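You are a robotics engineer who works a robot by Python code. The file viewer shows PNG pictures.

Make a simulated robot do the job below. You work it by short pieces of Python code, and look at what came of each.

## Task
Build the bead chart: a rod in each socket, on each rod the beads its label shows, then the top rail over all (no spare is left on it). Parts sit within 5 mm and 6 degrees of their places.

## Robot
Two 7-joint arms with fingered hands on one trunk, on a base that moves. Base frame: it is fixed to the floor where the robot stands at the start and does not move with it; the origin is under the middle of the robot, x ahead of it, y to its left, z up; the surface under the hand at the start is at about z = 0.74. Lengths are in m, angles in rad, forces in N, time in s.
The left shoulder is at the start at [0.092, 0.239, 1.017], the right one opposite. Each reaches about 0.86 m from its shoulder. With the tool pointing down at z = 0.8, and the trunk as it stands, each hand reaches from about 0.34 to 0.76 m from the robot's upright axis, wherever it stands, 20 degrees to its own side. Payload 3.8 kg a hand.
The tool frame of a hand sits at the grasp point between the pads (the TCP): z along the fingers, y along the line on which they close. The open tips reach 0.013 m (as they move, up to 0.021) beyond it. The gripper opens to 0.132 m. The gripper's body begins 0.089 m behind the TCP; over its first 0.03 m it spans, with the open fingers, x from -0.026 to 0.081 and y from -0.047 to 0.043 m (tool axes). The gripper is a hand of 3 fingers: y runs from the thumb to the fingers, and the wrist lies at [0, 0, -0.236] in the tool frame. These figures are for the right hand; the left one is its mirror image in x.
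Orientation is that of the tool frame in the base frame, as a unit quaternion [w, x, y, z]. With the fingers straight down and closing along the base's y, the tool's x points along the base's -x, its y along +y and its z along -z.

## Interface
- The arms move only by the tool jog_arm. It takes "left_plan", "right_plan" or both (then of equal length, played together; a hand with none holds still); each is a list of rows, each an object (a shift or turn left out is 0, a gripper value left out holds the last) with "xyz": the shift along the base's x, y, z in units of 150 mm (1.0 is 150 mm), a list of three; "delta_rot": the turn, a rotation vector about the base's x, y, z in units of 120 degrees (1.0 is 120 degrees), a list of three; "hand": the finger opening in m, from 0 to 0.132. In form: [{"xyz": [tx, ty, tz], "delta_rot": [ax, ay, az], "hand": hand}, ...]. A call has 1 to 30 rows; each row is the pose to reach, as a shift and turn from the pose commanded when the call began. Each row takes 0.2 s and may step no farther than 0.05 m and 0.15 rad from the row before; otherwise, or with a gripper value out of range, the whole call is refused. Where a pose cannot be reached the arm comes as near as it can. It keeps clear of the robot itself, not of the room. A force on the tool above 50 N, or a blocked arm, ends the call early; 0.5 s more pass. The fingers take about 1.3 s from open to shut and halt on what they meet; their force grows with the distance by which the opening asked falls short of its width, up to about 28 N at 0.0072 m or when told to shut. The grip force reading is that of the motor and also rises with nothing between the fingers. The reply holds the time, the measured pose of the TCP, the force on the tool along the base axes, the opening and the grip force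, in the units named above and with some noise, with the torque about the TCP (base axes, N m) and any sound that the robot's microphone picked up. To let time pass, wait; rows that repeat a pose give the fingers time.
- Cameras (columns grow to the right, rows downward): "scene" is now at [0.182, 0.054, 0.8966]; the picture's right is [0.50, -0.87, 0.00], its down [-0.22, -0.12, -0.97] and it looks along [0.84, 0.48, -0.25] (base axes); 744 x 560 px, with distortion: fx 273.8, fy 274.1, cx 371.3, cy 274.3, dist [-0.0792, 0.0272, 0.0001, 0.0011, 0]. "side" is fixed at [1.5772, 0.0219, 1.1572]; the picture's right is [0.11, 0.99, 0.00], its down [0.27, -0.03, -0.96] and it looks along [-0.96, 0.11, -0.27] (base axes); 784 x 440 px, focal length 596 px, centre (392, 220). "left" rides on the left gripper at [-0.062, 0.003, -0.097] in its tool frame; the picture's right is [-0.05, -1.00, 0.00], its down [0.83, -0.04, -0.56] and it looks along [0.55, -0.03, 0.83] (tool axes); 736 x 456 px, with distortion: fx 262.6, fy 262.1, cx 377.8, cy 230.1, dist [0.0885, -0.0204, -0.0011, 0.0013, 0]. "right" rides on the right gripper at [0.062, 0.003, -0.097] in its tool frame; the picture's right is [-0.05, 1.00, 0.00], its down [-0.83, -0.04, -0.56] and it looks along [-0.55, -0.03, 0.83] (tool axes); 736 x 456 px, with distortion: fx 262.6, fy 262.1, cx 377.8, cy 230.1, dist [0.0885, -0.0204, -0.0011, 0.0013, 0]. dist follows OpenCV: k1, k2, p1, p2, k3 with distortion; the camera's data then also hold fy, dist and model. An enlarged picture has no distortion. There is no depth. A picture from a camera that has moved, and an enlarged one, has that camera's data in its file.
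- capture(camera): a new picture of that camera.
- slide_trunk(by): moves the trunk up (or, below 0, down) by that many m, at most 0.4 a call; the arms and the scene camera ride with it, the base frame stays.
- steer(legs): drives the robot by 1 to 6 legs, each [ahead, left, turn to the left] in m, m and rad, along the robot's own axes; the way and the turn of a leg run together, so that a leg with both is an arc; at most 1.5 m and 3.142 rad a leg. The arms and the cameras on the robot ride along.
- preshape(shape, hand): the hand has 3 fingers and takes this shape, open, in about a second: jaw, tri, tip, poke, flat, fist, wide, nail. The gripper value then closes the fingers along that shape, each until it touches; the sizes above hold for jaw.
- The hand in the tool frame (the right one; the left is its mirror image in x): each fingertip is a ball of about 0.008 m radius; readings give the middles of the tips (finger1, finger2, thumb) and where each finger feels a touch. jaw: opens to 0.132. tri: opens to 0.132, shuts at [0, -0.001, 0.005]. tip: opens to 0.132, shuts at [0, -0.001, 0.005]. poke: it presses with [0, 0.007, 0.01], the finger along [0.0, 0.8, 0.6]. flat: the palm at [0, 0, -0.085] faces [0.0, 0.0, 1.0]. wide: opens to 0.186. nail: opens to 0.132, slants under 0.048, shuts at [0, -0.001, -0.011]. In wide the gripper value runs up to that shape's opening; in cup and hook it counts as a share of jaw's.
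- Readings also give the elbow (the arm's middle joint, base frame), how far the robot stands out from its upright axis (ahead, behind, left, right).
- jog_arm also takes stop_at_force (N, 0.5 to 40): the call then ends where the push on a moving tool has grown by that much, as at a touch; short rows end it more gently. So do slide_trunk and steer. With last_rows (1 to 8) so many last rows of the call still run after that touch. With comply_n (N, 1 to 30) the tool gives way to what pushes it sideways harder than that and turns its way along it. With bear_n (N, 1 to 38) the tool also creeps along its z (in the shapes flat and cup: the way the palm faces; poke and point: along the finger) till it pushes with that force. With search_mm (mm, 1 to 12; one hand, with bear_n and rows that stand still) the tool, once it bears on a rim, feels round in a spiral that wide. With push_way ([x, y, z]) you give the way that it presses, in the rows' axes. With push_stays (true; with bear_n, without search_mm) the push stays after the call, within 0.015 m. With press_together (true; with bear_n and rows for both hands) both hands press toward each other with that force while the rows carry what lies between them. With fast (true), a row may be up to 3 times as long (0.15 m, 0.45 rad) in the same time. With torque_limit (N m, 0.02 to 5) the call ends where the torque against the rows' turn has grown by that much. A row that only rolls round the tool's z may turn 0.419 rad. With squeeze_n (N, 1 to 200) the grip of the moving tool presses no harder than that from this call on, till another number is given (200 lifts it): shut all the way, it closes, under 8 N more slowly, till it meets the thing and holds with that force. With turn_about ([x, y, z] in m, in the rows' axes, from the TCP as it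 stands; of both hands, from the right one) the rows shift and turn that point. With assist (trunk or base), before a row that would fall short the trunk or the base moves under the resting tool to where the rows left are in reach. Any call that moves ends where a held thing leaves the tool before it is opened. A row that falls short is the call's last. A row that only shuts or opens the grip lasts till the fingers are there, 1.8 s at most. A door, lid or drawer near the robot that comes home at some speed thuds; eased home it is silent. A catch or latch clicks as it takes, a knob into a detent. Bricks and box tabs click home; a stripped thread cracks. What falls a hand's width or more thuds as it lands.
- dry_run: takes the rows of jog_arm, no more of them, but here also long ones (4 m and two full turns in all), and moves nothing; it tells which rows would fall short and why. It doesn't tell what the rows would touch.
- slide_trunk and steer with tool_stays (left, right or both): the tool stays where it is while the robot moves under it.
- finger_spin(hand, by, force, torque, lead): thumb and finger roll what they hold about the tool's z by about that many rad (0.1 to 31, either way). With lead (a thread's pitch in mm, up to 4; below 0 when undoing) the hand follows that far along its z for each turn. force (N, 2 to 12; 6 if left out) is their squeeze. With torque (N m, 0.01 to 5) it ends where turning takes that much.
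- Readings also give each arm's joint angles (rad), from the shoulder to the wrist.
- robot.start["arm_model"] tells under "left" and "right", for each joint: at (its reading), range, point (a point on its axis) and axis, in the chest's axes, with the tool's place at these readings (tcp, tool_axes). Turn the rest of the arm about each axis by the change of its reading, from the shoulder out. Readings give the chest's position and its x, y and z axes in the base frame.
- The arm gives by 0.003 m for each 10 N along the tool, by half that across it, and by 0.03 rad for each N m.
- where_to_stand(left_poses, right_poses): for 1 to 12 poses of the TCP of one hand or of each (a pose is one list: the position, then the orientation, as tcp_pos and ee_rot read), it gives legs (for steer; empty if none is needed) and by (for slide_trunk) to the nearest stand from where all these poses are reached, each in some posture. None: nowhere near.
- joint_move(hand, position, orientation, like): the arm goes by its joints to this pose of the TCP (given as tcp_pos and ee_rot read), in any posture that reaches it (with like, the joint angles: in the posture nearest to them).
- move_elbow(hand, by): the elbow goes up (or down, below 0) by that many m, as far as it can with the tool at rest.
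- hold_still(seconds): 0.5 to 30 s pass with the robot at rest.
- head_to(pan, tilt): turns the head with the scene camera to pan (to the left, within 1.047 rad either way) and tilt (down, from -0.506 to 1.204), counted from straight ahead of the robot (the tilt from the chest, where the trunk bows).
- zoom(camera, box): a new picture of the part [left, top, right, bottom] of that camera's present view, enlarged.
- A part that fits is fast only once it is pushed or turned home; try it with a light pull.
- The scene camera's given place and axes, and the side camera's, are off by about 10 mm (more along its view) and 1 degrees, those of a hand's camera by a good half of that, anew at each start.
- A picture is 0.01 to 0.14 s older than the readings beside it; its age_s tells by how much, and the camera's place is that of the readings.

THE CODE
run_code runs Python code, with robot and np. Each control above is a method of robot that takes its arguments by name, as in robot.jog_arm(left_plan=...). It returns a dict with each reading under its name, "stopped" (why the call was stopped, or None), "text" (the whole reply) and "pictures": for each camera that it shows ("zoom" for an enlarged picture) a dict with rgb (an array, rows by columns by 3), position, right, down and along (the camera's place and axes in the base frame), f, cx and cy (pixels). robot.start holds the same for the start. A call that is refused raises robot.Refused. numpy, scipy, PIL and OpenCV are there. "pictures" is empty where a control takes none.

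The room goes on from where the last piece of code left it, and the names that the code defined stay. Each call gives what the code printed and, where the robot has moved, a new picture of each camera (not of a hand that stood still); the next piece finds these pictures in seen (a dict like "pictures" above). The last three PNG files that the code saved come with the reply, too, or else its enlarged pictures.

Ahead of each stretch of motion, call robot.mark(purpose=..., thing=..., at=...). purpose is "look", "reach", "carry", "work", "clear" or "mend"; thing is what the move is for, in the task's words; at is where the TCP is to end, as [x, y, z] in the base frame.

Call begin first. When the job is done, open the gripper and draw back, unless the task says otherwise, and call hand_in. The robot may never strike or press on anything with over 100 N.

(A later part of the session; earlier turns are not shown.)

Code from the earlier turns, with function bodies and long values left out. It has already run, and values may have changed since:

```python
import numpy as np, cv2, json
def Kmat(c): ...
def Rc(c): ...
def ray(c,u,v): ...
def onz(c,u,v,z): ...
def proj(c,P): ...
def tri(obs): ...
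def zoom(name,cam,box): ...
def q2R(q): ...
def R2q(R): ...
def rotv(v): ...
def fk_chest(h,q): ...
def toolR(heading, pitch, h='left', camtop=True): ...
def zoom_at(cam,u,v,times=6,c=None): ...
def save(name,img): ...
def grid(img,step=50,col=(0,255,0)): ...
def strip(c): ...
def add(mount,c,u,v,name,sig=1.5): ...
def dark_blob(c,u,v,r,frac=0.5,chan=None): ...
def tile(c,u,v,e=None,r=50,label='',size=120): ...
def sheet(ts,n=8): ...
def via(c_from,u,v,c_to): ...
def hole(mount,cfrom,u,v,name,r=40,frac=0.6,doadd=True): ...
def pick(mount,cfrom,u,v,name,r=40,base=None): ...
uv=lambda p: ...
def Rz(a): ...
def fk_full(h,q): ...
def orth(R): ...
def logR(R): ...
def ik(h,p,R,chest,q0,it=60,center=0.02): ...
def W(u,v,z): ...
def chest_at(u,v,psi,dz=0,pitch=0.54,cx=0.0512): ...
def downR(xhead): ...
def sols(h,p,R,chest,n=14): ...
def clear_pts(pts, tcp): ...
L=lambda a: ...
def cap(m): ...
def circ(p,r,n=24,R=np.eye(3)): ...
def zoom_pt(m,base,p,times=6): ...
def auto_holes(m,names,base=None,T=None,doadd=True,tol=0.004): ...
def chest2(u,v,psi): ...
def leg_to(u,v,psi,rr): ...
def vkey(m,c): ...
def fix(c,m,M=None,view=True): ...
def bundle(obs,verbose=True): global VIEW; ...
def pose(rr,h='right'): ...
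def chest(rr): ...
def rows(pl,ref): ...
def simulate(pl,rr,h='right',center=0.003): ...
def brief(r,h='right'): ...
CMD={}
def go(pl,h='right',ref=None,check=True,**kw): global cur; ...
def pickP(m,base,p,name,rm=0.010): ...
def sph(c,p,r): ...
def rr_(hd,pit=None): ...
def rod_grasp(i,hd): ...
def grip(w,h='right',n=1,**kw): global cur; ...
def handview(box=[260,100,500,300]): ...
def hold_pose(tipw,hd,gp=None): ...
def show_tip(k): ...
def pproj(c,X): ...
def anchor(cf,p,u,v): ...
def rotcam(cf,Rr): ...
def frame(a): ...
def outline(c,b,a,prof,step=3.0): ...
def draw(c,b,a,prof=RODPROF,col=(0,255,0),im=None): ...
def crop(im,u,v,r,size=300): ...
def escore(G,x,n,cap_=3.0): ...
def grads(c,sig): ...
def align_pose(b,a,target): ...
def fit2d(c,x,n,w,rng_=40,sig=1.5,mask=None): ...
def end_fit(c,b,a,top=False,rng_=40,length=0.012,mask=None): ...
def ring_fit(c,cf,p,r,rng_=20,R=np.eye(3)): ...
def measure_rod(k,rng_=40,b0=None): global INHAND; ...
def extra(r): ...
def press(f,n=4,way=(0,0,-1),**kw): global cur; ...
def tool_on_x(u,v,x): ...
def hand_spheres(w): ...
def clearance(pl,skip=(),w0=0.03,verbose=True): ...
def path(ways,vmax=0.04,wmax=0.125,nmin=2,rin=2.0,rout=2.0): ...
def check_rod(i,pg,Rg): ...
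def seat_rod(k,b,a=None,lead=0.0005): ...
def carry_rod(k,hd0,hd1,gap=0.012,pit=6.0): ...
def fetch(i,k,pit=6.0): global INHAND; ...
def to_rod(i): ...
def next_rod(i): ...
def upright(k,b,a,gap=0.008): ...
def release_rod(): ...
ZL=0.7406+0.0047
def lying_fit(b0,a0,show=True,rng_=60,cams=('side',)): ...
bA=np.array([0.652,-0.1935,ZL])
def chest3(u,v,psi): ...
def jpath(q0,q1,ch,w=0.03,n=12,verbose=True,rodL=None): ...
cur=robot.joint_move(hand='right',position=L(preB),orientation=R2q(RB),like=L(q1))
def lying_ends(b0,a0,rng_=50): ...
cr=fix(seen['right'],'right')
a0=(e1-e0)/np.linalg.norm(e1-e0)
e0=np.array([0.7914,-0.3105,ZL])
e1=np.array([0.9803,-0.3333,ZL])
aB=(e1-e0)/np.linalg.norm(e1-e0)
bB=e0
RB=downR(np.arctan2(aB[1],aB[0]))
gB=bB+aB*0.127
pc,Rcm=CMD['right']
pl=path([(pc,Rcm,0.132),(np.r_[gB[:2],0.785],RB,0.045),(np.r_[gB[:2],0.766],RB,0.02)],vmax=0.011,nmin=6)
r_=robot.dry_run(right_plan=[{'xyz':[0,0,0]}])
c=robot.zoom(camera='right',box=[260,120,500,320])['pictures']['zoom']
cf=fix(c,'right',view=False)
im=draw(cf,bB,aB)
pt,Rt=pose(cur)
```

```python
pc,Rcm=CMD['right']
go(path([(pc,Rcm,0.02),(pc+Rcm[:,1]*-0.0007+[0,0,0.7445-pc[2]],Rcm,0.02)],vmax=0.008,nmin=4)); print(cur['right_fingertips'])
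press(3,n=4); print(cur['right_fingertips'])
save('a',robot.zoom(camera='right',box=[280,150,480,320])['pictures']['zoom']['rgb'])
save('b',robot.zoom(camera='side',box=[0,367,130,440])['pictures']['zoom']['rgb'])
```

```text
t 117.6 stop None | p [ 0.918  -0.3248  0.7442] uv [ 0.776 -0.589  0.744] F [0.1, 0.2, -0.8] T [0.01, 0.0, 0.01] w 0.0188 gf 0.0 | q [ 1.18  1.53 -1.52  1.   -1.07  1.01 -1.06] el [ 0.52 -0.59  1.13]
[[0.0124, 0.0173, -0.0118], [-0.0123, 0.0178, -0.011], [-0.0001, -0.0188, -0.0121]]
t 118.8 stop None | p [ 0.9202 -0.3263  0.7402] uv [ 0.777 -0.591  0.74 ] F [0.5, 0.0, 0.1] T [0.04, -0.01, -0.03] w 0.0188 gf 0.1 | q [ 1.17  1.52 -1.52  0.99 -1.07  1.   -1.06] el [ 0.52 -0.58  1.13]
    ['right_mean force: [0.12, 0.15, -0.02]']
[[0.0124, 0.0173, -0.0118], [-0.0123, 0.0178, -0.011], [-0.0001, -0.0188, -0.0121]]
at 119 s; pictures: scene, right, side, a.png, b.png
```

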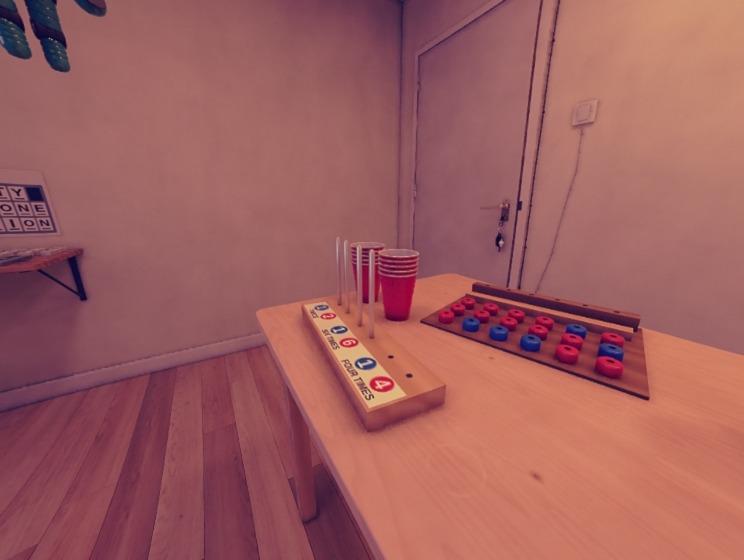

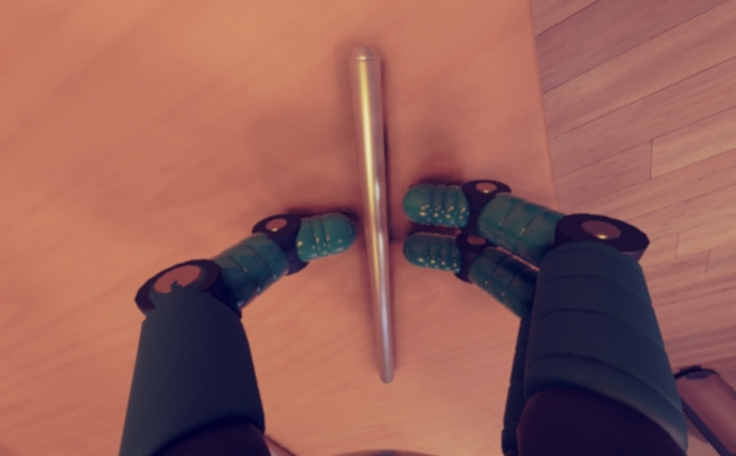

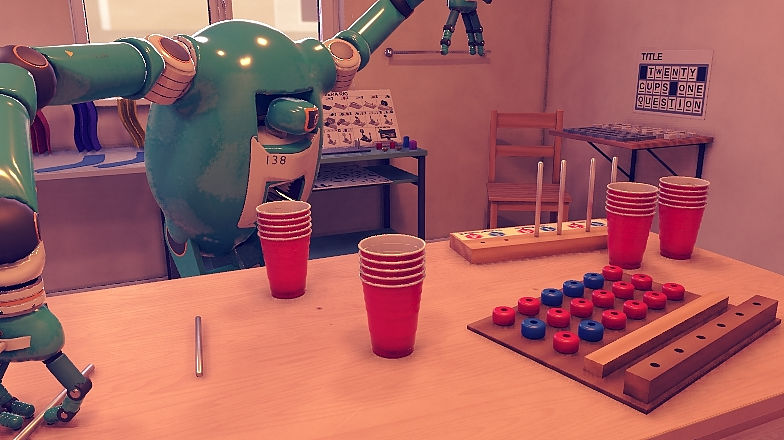

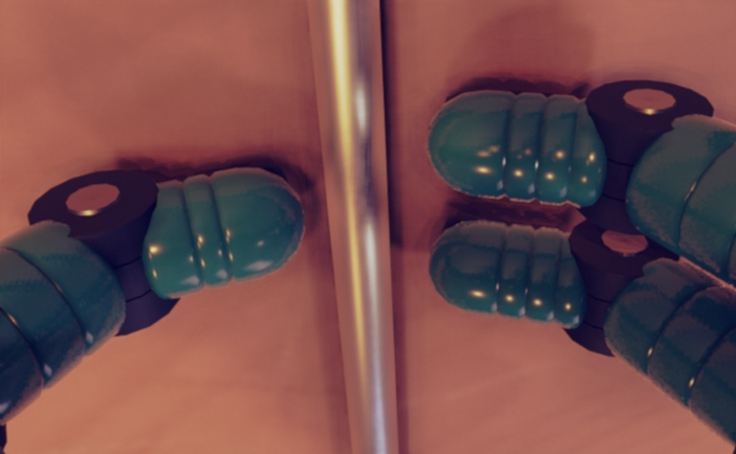

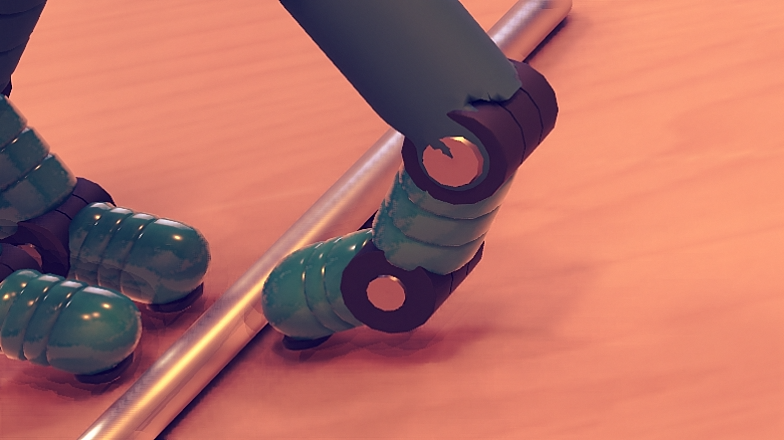

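```python
press(3,n=7); print(cur['right_fingertips'])
save('a',robot.zoom(camera='right',box=[280,150,480,320])['pictures']['zoom']['rgb'])
save('b',robot.zoom(camera='side',box=[0,367,130,440])['pictures']['zoom']['rgb'])
```

```text
t 120.5 stop None | p [ 0.918  -0.3265  0.7364] uv [ 0.775 -0.59   0.736] F [0.0, -0.9, 2.7] T [-0.03, 0.0, -0.03] w 0.0202 gf 0.1 | q [ 1.17  1.52 -1.52  0.98 -1.07  1.   -1.07] el [ 0.52 -0.58  1.12]
    ['right_mean force: [0.46, -0.47, 1.79]', 'right_touch: [[0.0122, 0.0171, -0.0026], [-0.0121, 0.0181, -0.0039], [0.0004, -0.0193, -0.0033]]']
[[0.0116, 0.0175, -0.0107], [-0.0123, 0.0178, -0.011], [-0.0001, -0.0188, -0.0121]]
at 120 s; pictures: scene, right, side, a.png, b.png
```

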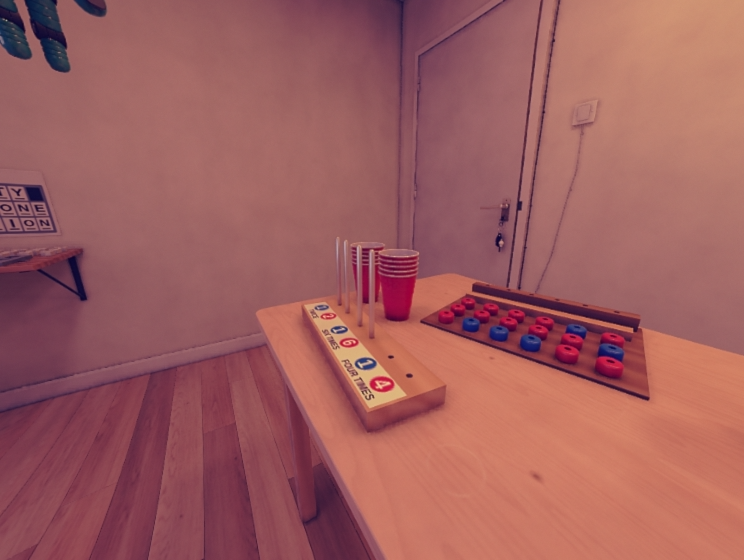

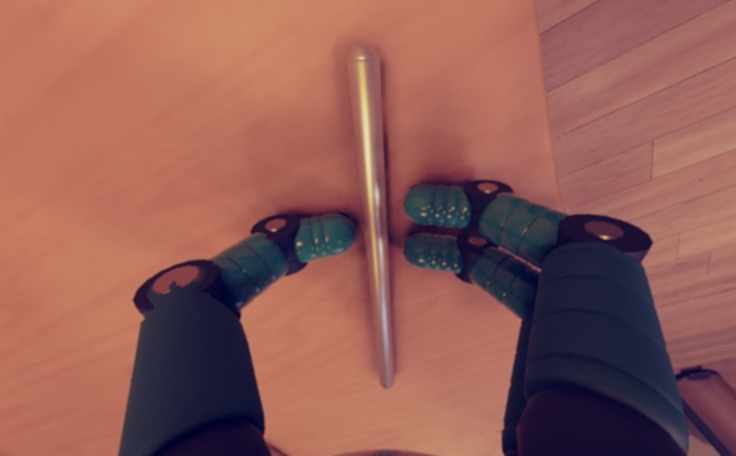

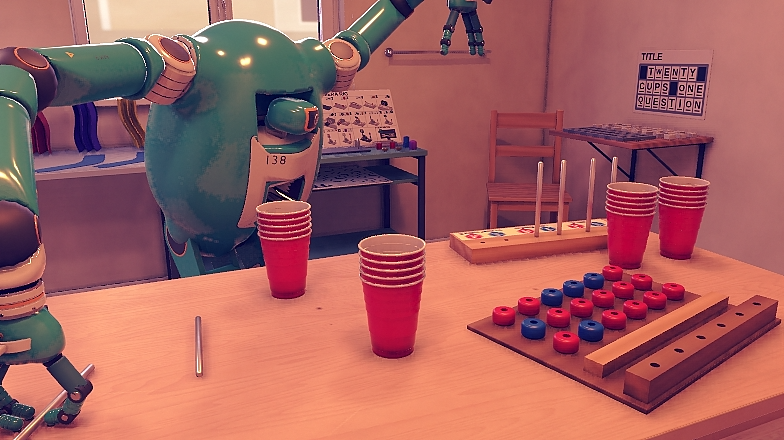

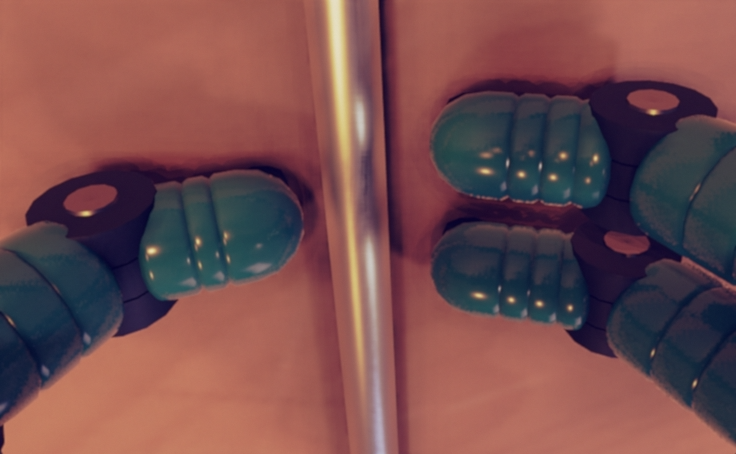

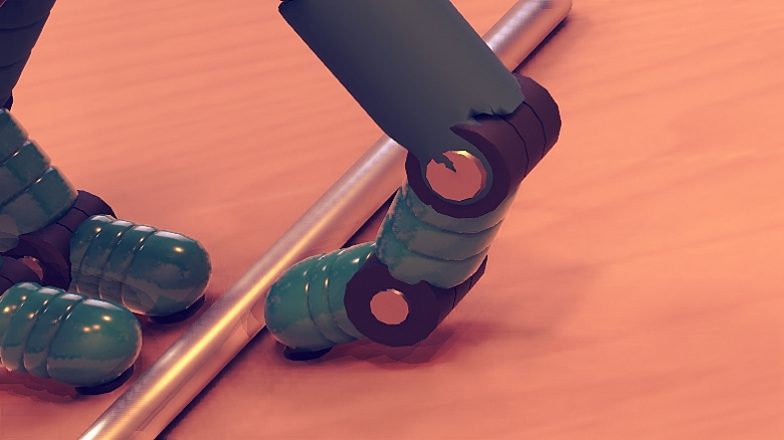

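```python
cur=robot.jog_arm(right_plan=[{'hand':0.0}]*2,squeeze_n=5,bear_n=3); brief(cur); extra(cur); print(cur['right_fingertips'])
save('a',robot.zoom(camera='right',box=[280,150,480,320])['pictures']['zoom']['rgb'])
save('b',robot.zoom(camera='side',box=[0,367,130,440])['pictures']['zoom']['rgb'])
```

```text
t 121.3 stop None | p [ 0.9177 -0.3259  0.7369] uv [ 0.775 -0.589  0.737] F [0.4, 0.1, 3.4] T [0.01, 0.04, 0.0] w 0.0067 gf 4.4 | q [ 1.17  1.52 -1.52  0.98 -1.07  1.   -1.07] el [ 0.52 -0.58  1.12]
    ['right_mean force: [-0.14, -0.16, 2.27]', 'right_touch: [[0.0119, 0.0055, -0.0069], [-0.0123, 0.0052, -0.0072], [0.0002, -0.0074, -0.0074]]']
[[0.0122, 0.0098, -0.0109], [-0.0119, 0.0099, -0.0116], [0.0, -0.0135, -0.0122]]
at 121 s; pictures: scene, right, side, a.png, b.png
```

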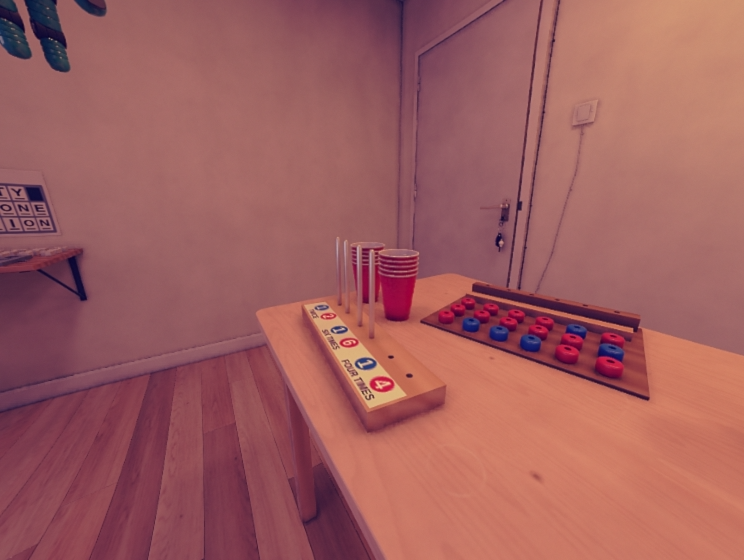

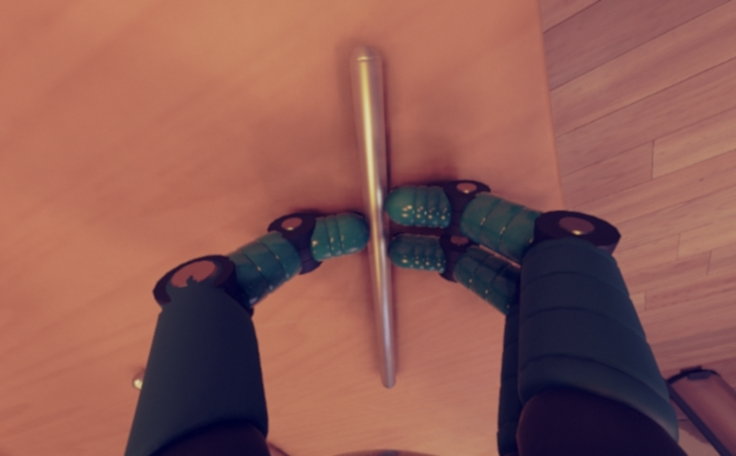

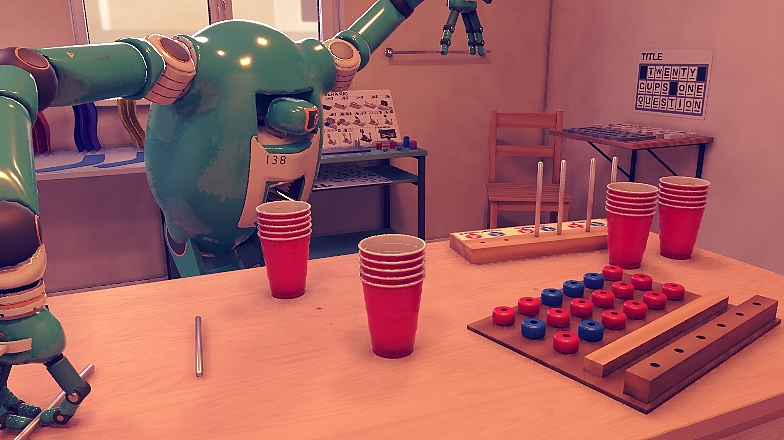

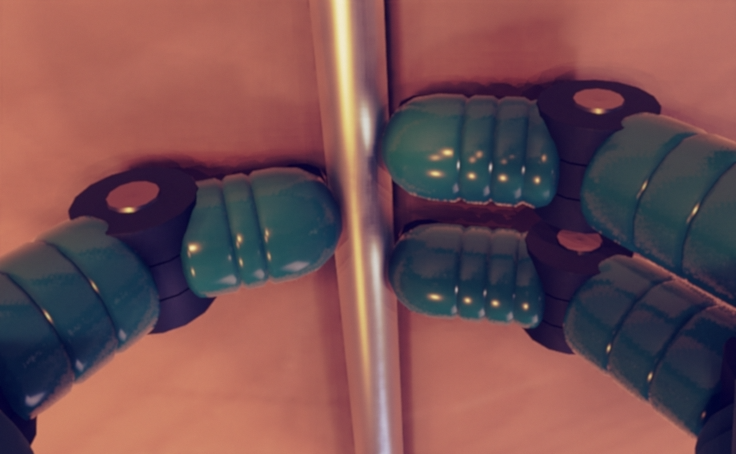

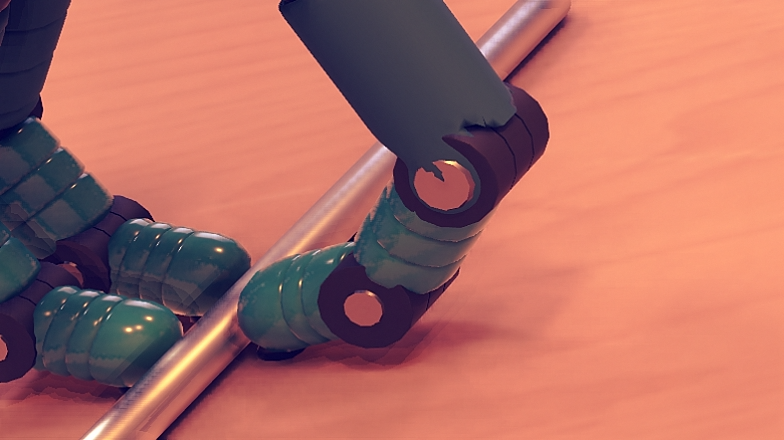

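```python
pc,Rcm=pose(cur); CMD['right']=None
go([(pc+[0,0,0.008*i],Rcm,None) for i in (1,2,3)]); extra(cur); print(cur['right_fingertips'])
save('a',robot.zoom(camera='right',box=[280,150,480,320])['pictures']['zoom']['rgb'])
save('b',robot.zoom(camera='side',box=[0,350,160,440])['pictures']['zoom']['rgb'])
```

```text
t 122.5 stop stopped in row 3 (right hand): the held thing left the tool; the commanded pose is now the measured one | p [ 0.9179 -0.3254  0.7514] uv [ 0.776 -0.589  0.751] F [0.8, 0.7, 0.3] T [-0.04, 0.0, -0.01] w 0.0 gf 4.7 | q [ 1.19  1.55 -1.52  1.02 -1.08  1.02 -1.04] el [ 0.52 -0.59  1.13]
    ['stopped in row 3 (right hand): the held thing left the tool; the commanded pose is now the measured one']
[[0.012, 0.0052, -0.0107], [-0.0115, 0.0053, -0.0112], [0.0002, -0.0068, -0.0119]]
at 123 s; pictures: scene, right, side, a.png, b.png
```

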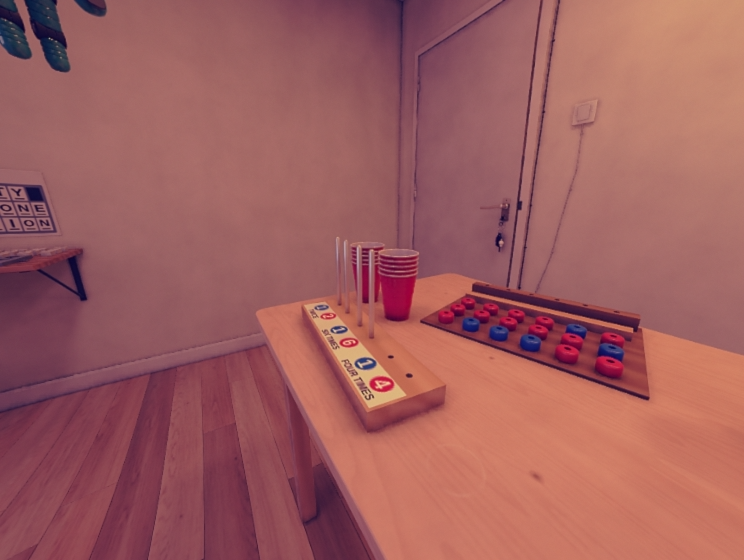

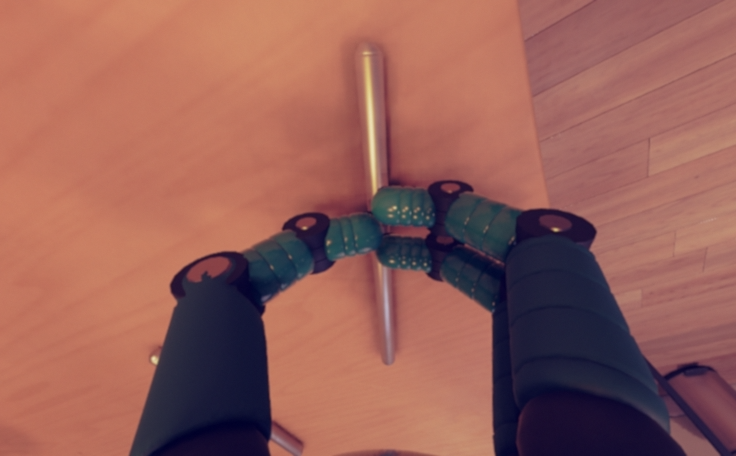

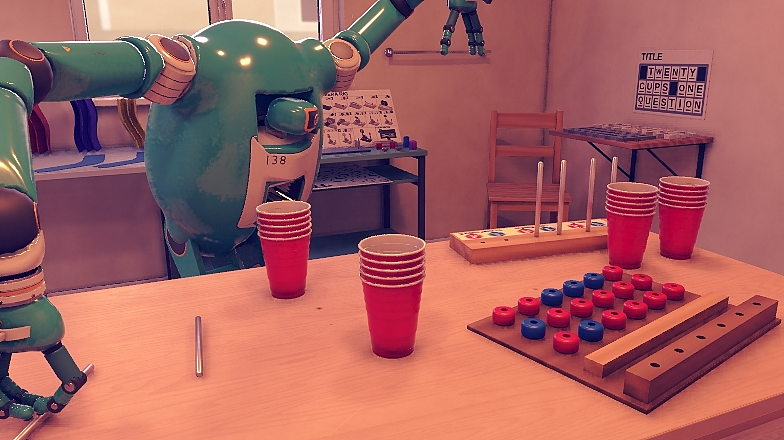

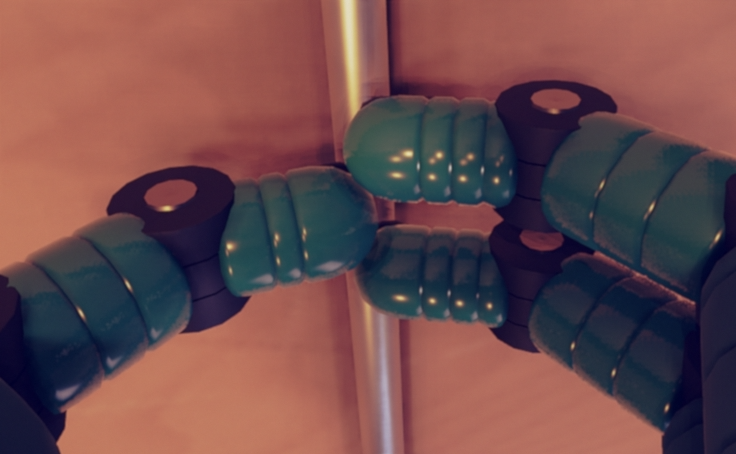

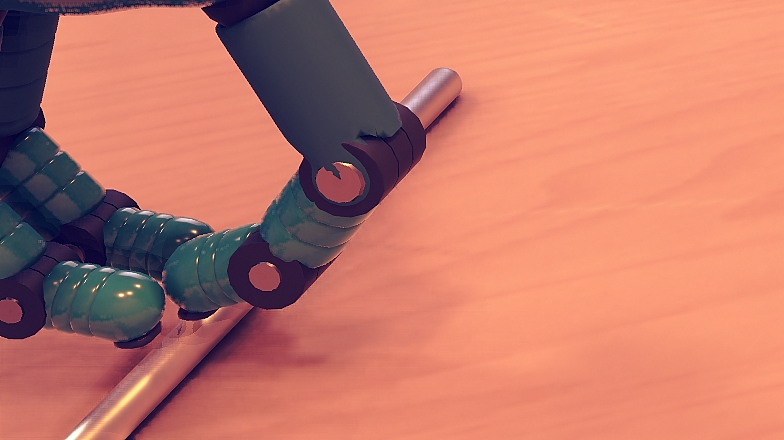

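```python
def show_ends(b0,a0):
    base=cap('right'); ims=[]; out=[]
    for top in (0,1):
        e=b0+a0*0.19*top; c,u,v=zoom_pt('right',base,e,4); cf=fix(c,'right',view=False); r=0.018*cf['f']/((e-cf['position'])@cf['along'])
        ims.append(crop(draw(cf,b0,a0),u,v,r,360)); out.append((cf,u,v,r/180))
    save('m',np.hstack(ims)); return out
pt,Rt=pose(cur); print(Rt.T@(gB-pt))
o=show_ends(bB,aB)
```

```text
[-0.0004  0.0004  0.0061]
at 123 s; pictures: m.png
```

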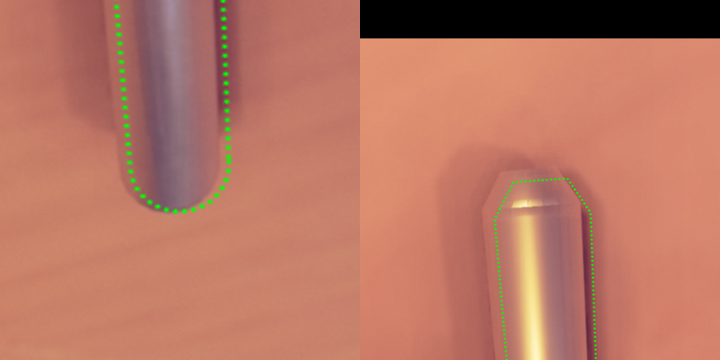

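```python
pc,Rcm=pose(cur); CMD['right']=None
gB=bB+aB*0.098-RB[:,1]*0.001
pl=[(pc,RB,0.019)]+path([(pc,RB,0.019),(np.r_[gB[:2],0.746],RB,0.019),(np.r_[gB[:2],0.7375],RB,0.019)],vmax=0.01,nmin=4)
go(pl,ref=(pc,Rcm)); press(8,n=5); print(cur['right_fingertips'])
save('a',robot.zoom(camera='right',box=[280,150,480,320])['pictures']['zoom']['rgb'])
save('b',robot.zoom(camera='side',box=[0,367,130,440])['pictures']['zoom']['rgb'])
```

```text
t 124.3 stop None | p [ 0.8891 -0.3209  0.7396] uv [ 0.749 -0.576  0.74 ] F [-0.4, 0.4, -0.9] T [0.0, -0.02, 0.02] w 0.0182 gf 0.1 | q [ 1.16  1.61 -1.53  1.19 -1.13  0.93 -0.94] el [ 0.5  -0.6   1.14]
t 125.8 stop None | p [ 0.8895 -0.3209  0.7365] uv [ 0.75  -0.576  0.736] F [-1.0, 0.6, 10.3] T [-0.02, -0.02, 0.05] w 0.0189 gf 0.0 | q [ 1.16  1.6  -1.53  1.19 -1.13  0.93 -0.94] el [ 0.5  -0.6   1.14]
    ['right_mean force: [-0.91, -0.32, 7.32]', 'right_touch: [[0.0113, 0.0146, -0.0029], [-0.0121, 0.0154, -0.0027], [0.0001, -0.0173, -0.0035]]']
[[0.0118, 0.0173, -0.0119], [-0.0113, 0.0175, -0.0102], [0.0004, -0.0181, -0.0122]]
at 126 s; pictures: scene, right, side, a.png, b.png
```

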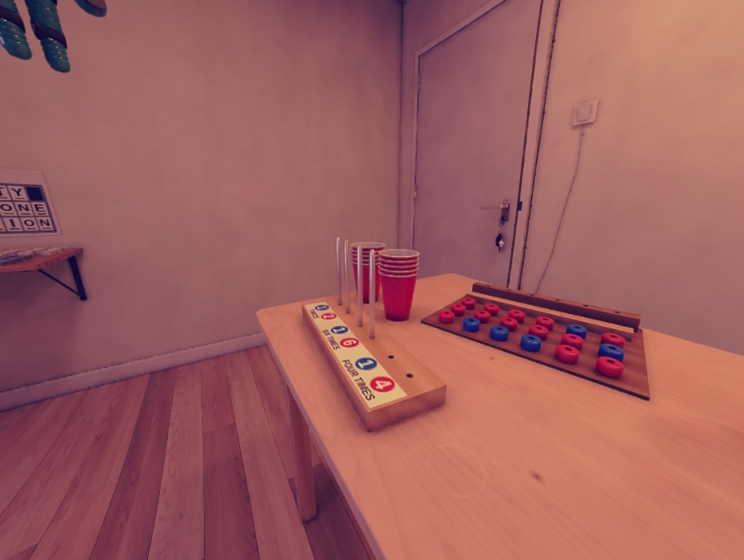

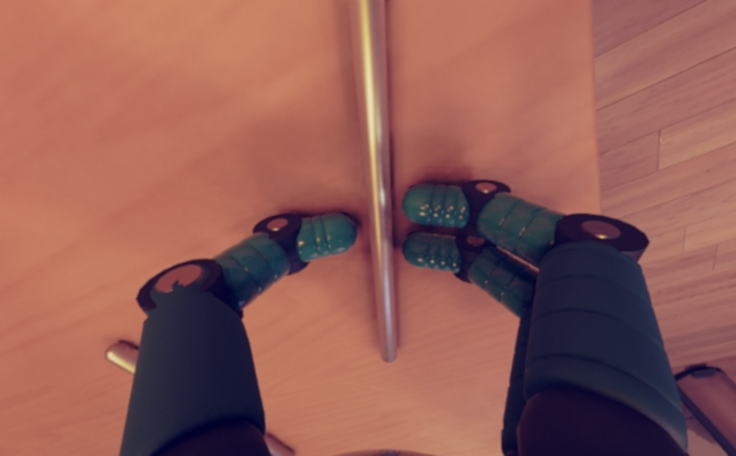

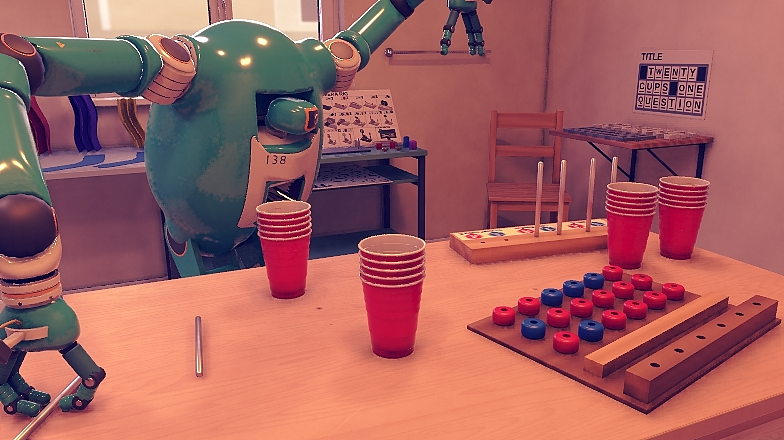

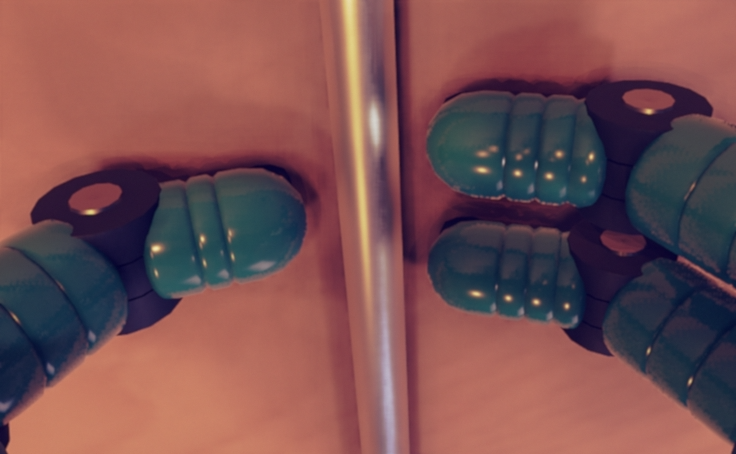

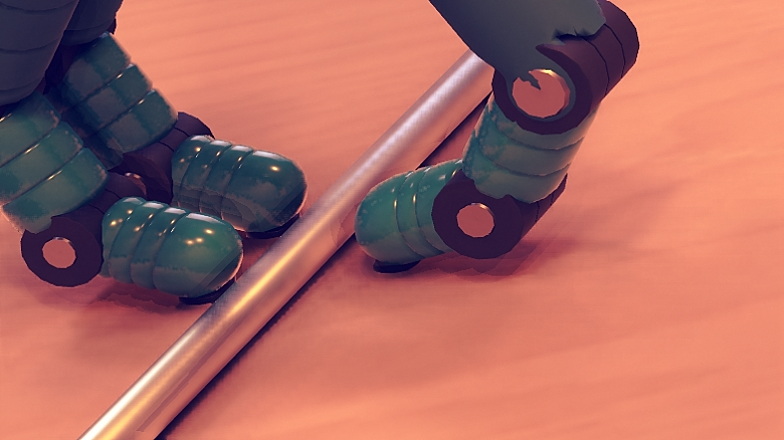

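```python
cur=robot.jog_arm(right_plan=[{'hand':0.0}]*5,squeeze_n=7.5,bear_n=3); brief(cur); extra(cur); print(cur['right_fingertips'])
save('a',robot.zoom(camera='right',box=[280,150,480,320])['pictures']['zoom']['rgb'])
save('b',robot.zoom(camera='side',box=[0,367,130,440])['pictures']['zoom']['rgb'])
```

```text
t 127.1 stop None | p [ 0.8889 -0.3206  0.7363] uv [ 0.749 -0.576  0.736] F [0.3, 0.3, 1.6] T [0.0, -0.01, 0.01] w 0.0067 gf 7.0 | q [ 1.16  1.6  -1.53  1.19 -1.13  0.93 -0.94] el [ 0.5  -0.6   1.14]
    ['right_mean force: [0.17, -0.27, 3.12]', 'right_touch: [[0.0123, 0.005, -0.008], [-0.012, 0.0048, -0.0075], [0.0, -0.0072, -0.0098]]']
[[0.0109, 0.0098, -0.0107], [-0.0119, 0.0092, -0.0117], [-0.0006, -0.0125, -0.0134]]
at 127 s; pictures: scene, right, side, a.png, b.png
```

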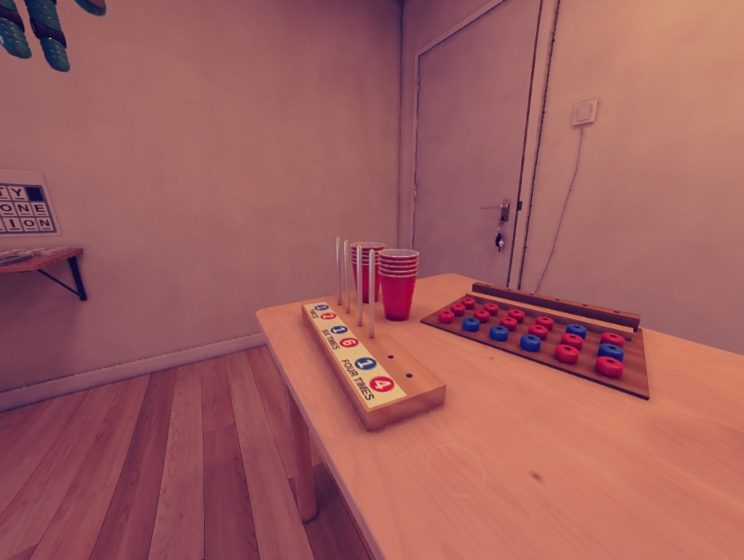

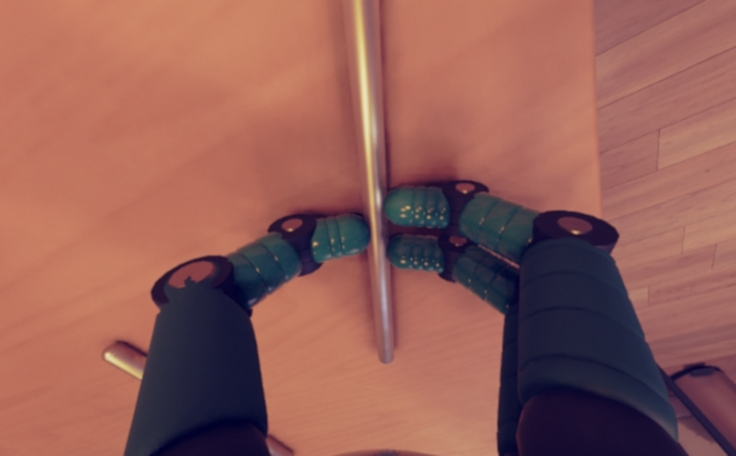

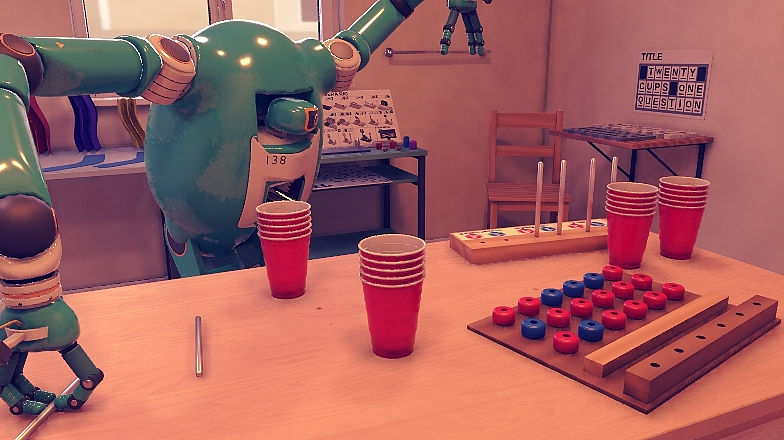

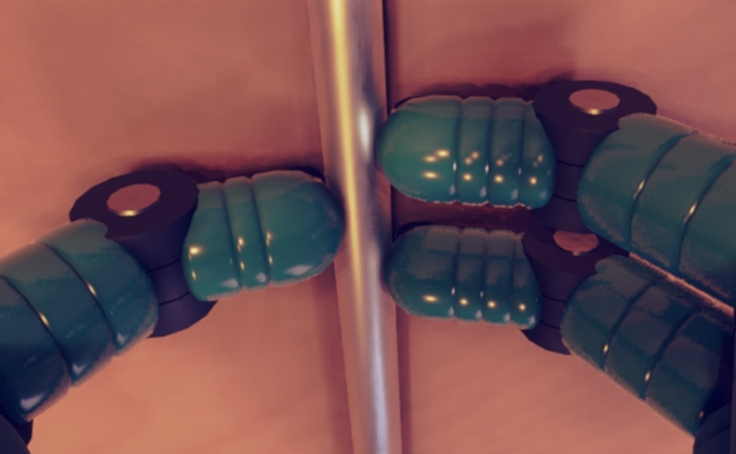

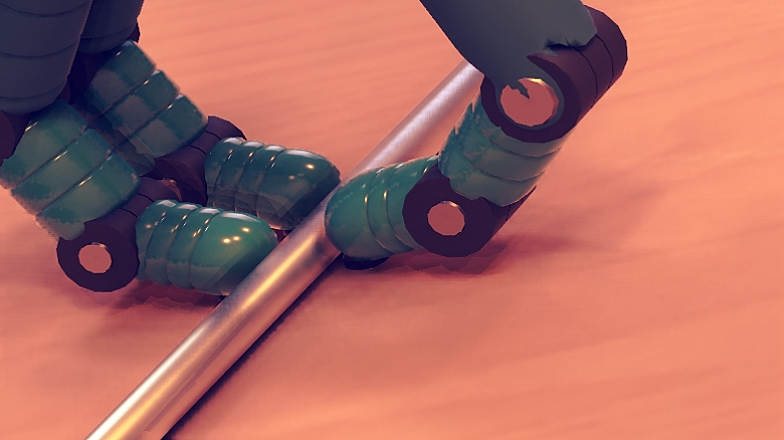

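```python
pc,Rcm=pose(cur); CMD['right']=None
go([(pc+[0,0,0.008*i],Rcm,None) for i in (1,2)]); extra(cur); print(cur['right_fingertips'])
save('a',robot.zoom(camera='right',box=[280,150,480,320])['pictures']['zoom']['rgb'])
save('b',robot.zoom(camera='side',box=[0,350,160,440])['pictures']['zoom']['rgb'])
```

```text
t 127.9 stop None | p [ 0.8884 -0.3198  0.7514] uv [ 0.749 -0.575  0.751] F [-0.7, 0.8, 0.0] T [-0.03, -0.02, -0.01] w 0.0042 gf 7.2 | q [ 1.18  1.63 -1.52  1.22 -1.14  0.95 -0.93] el [ 0.5  -0.6   1.15]
    ['right_touch: [[0.0113, 0.0028, -0.0075], [-0.0125, 0.0033, -0.0074], [0.0009, -0.0047, -0.0071]]']
[[0.0122, 0.009, -0.011], [-0.0118, 0.0091, -0.011], [0.0003, -0.0119, -0.012]]
at 128 s; pictures: scene, right, side, a.png, b.png
```

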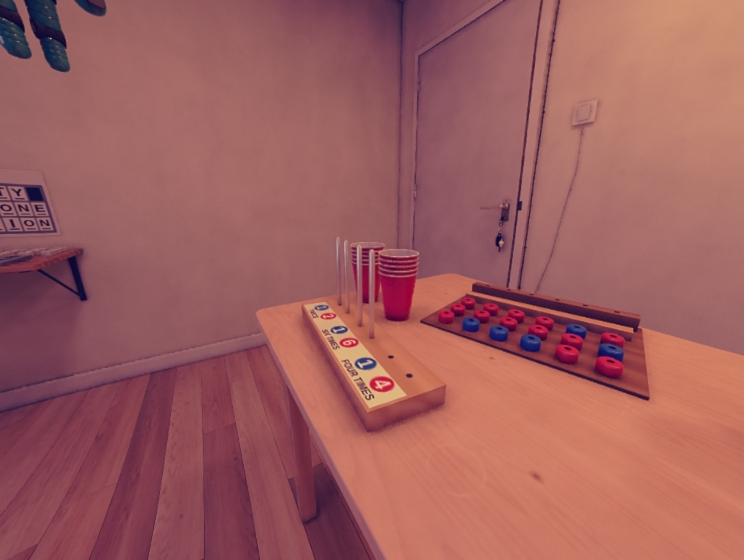

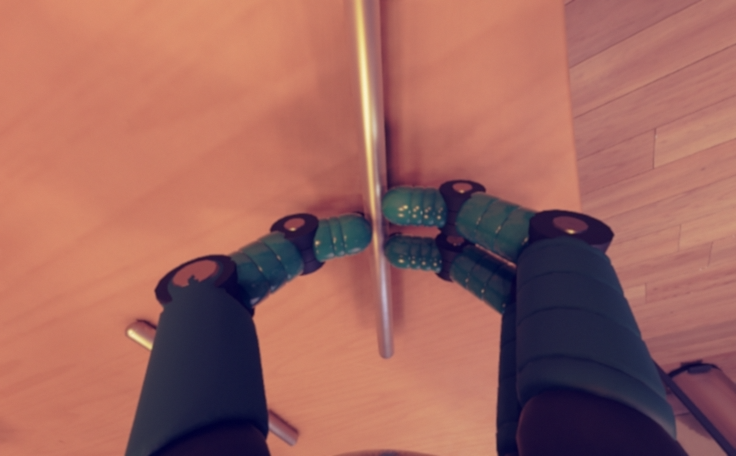

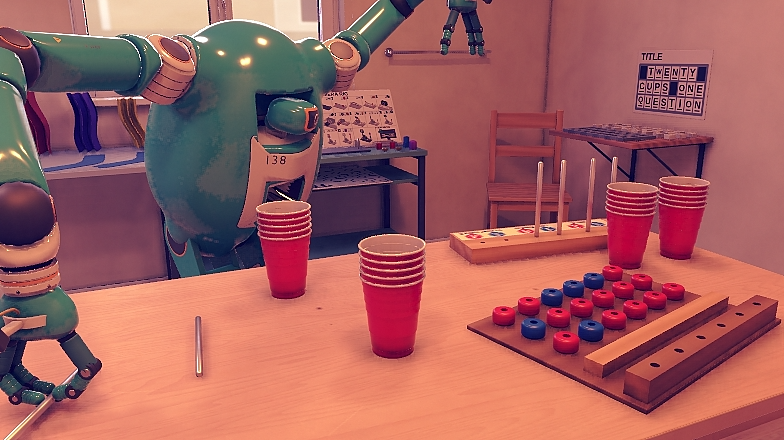

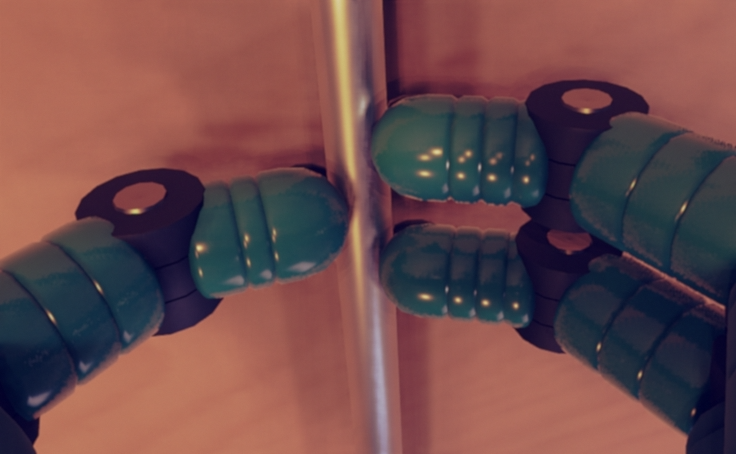

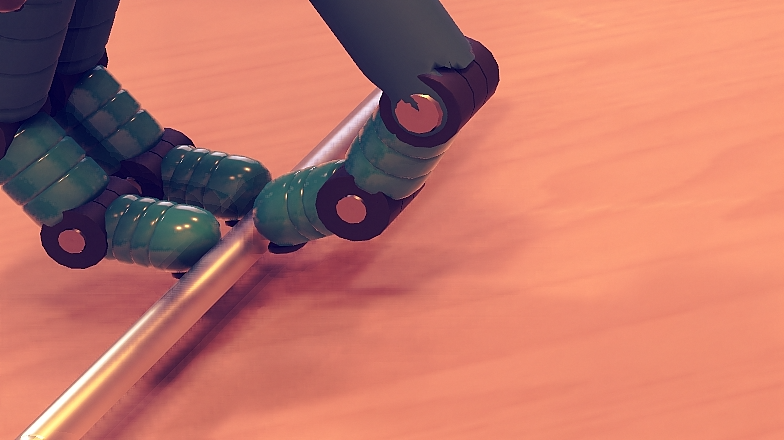

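```python
c1=robot.zoom(camera='right',box=[330,180,450,380])['pictures']['zoom']['rgb']
cur=robot.hold_still(seconds=2.0); brief(cur); extra(cur); print(cur['right_fingertips'])
c2=robot.zoom(camera='right',box=[330,180,450,380])['pictures']['zoom']['rgb']
save('a',np.hstack([c1,c2]))
save('b',robot.zoom(camera='side',box=[0,350,160,440])['pictures']['zoom']['rgb'])
```

```text
t 129.9 stop None | p [ 0.8884 -0.3198  0.7513] uv [ 0.749 -0.575  0.751] F [-0.3, 0.1, -1.0] T [0.01, 0.01, 0.02] w 0.0042 gf 7.8 | q [ 1.18  1.63 -1.52  1.22 -1.14  0.95 -0.93] el [ 0.5  -0.6   1.15]
    ['right_mean force: [-0.02, 0.15, -0.44]', 'right_touch: [[0.0107, 0.003, -0.0067], [-0.012, 0.0026, -0.0067], [0.0003, -0.0046, -0.0069]]']
[[0.0122, 0.009, -0.011], [-0.0118, 0.0091, -0.011], [0.0003, -0.0119, -0.012]]
at 130 s; pictures: scene, side, a.png, b.png
```

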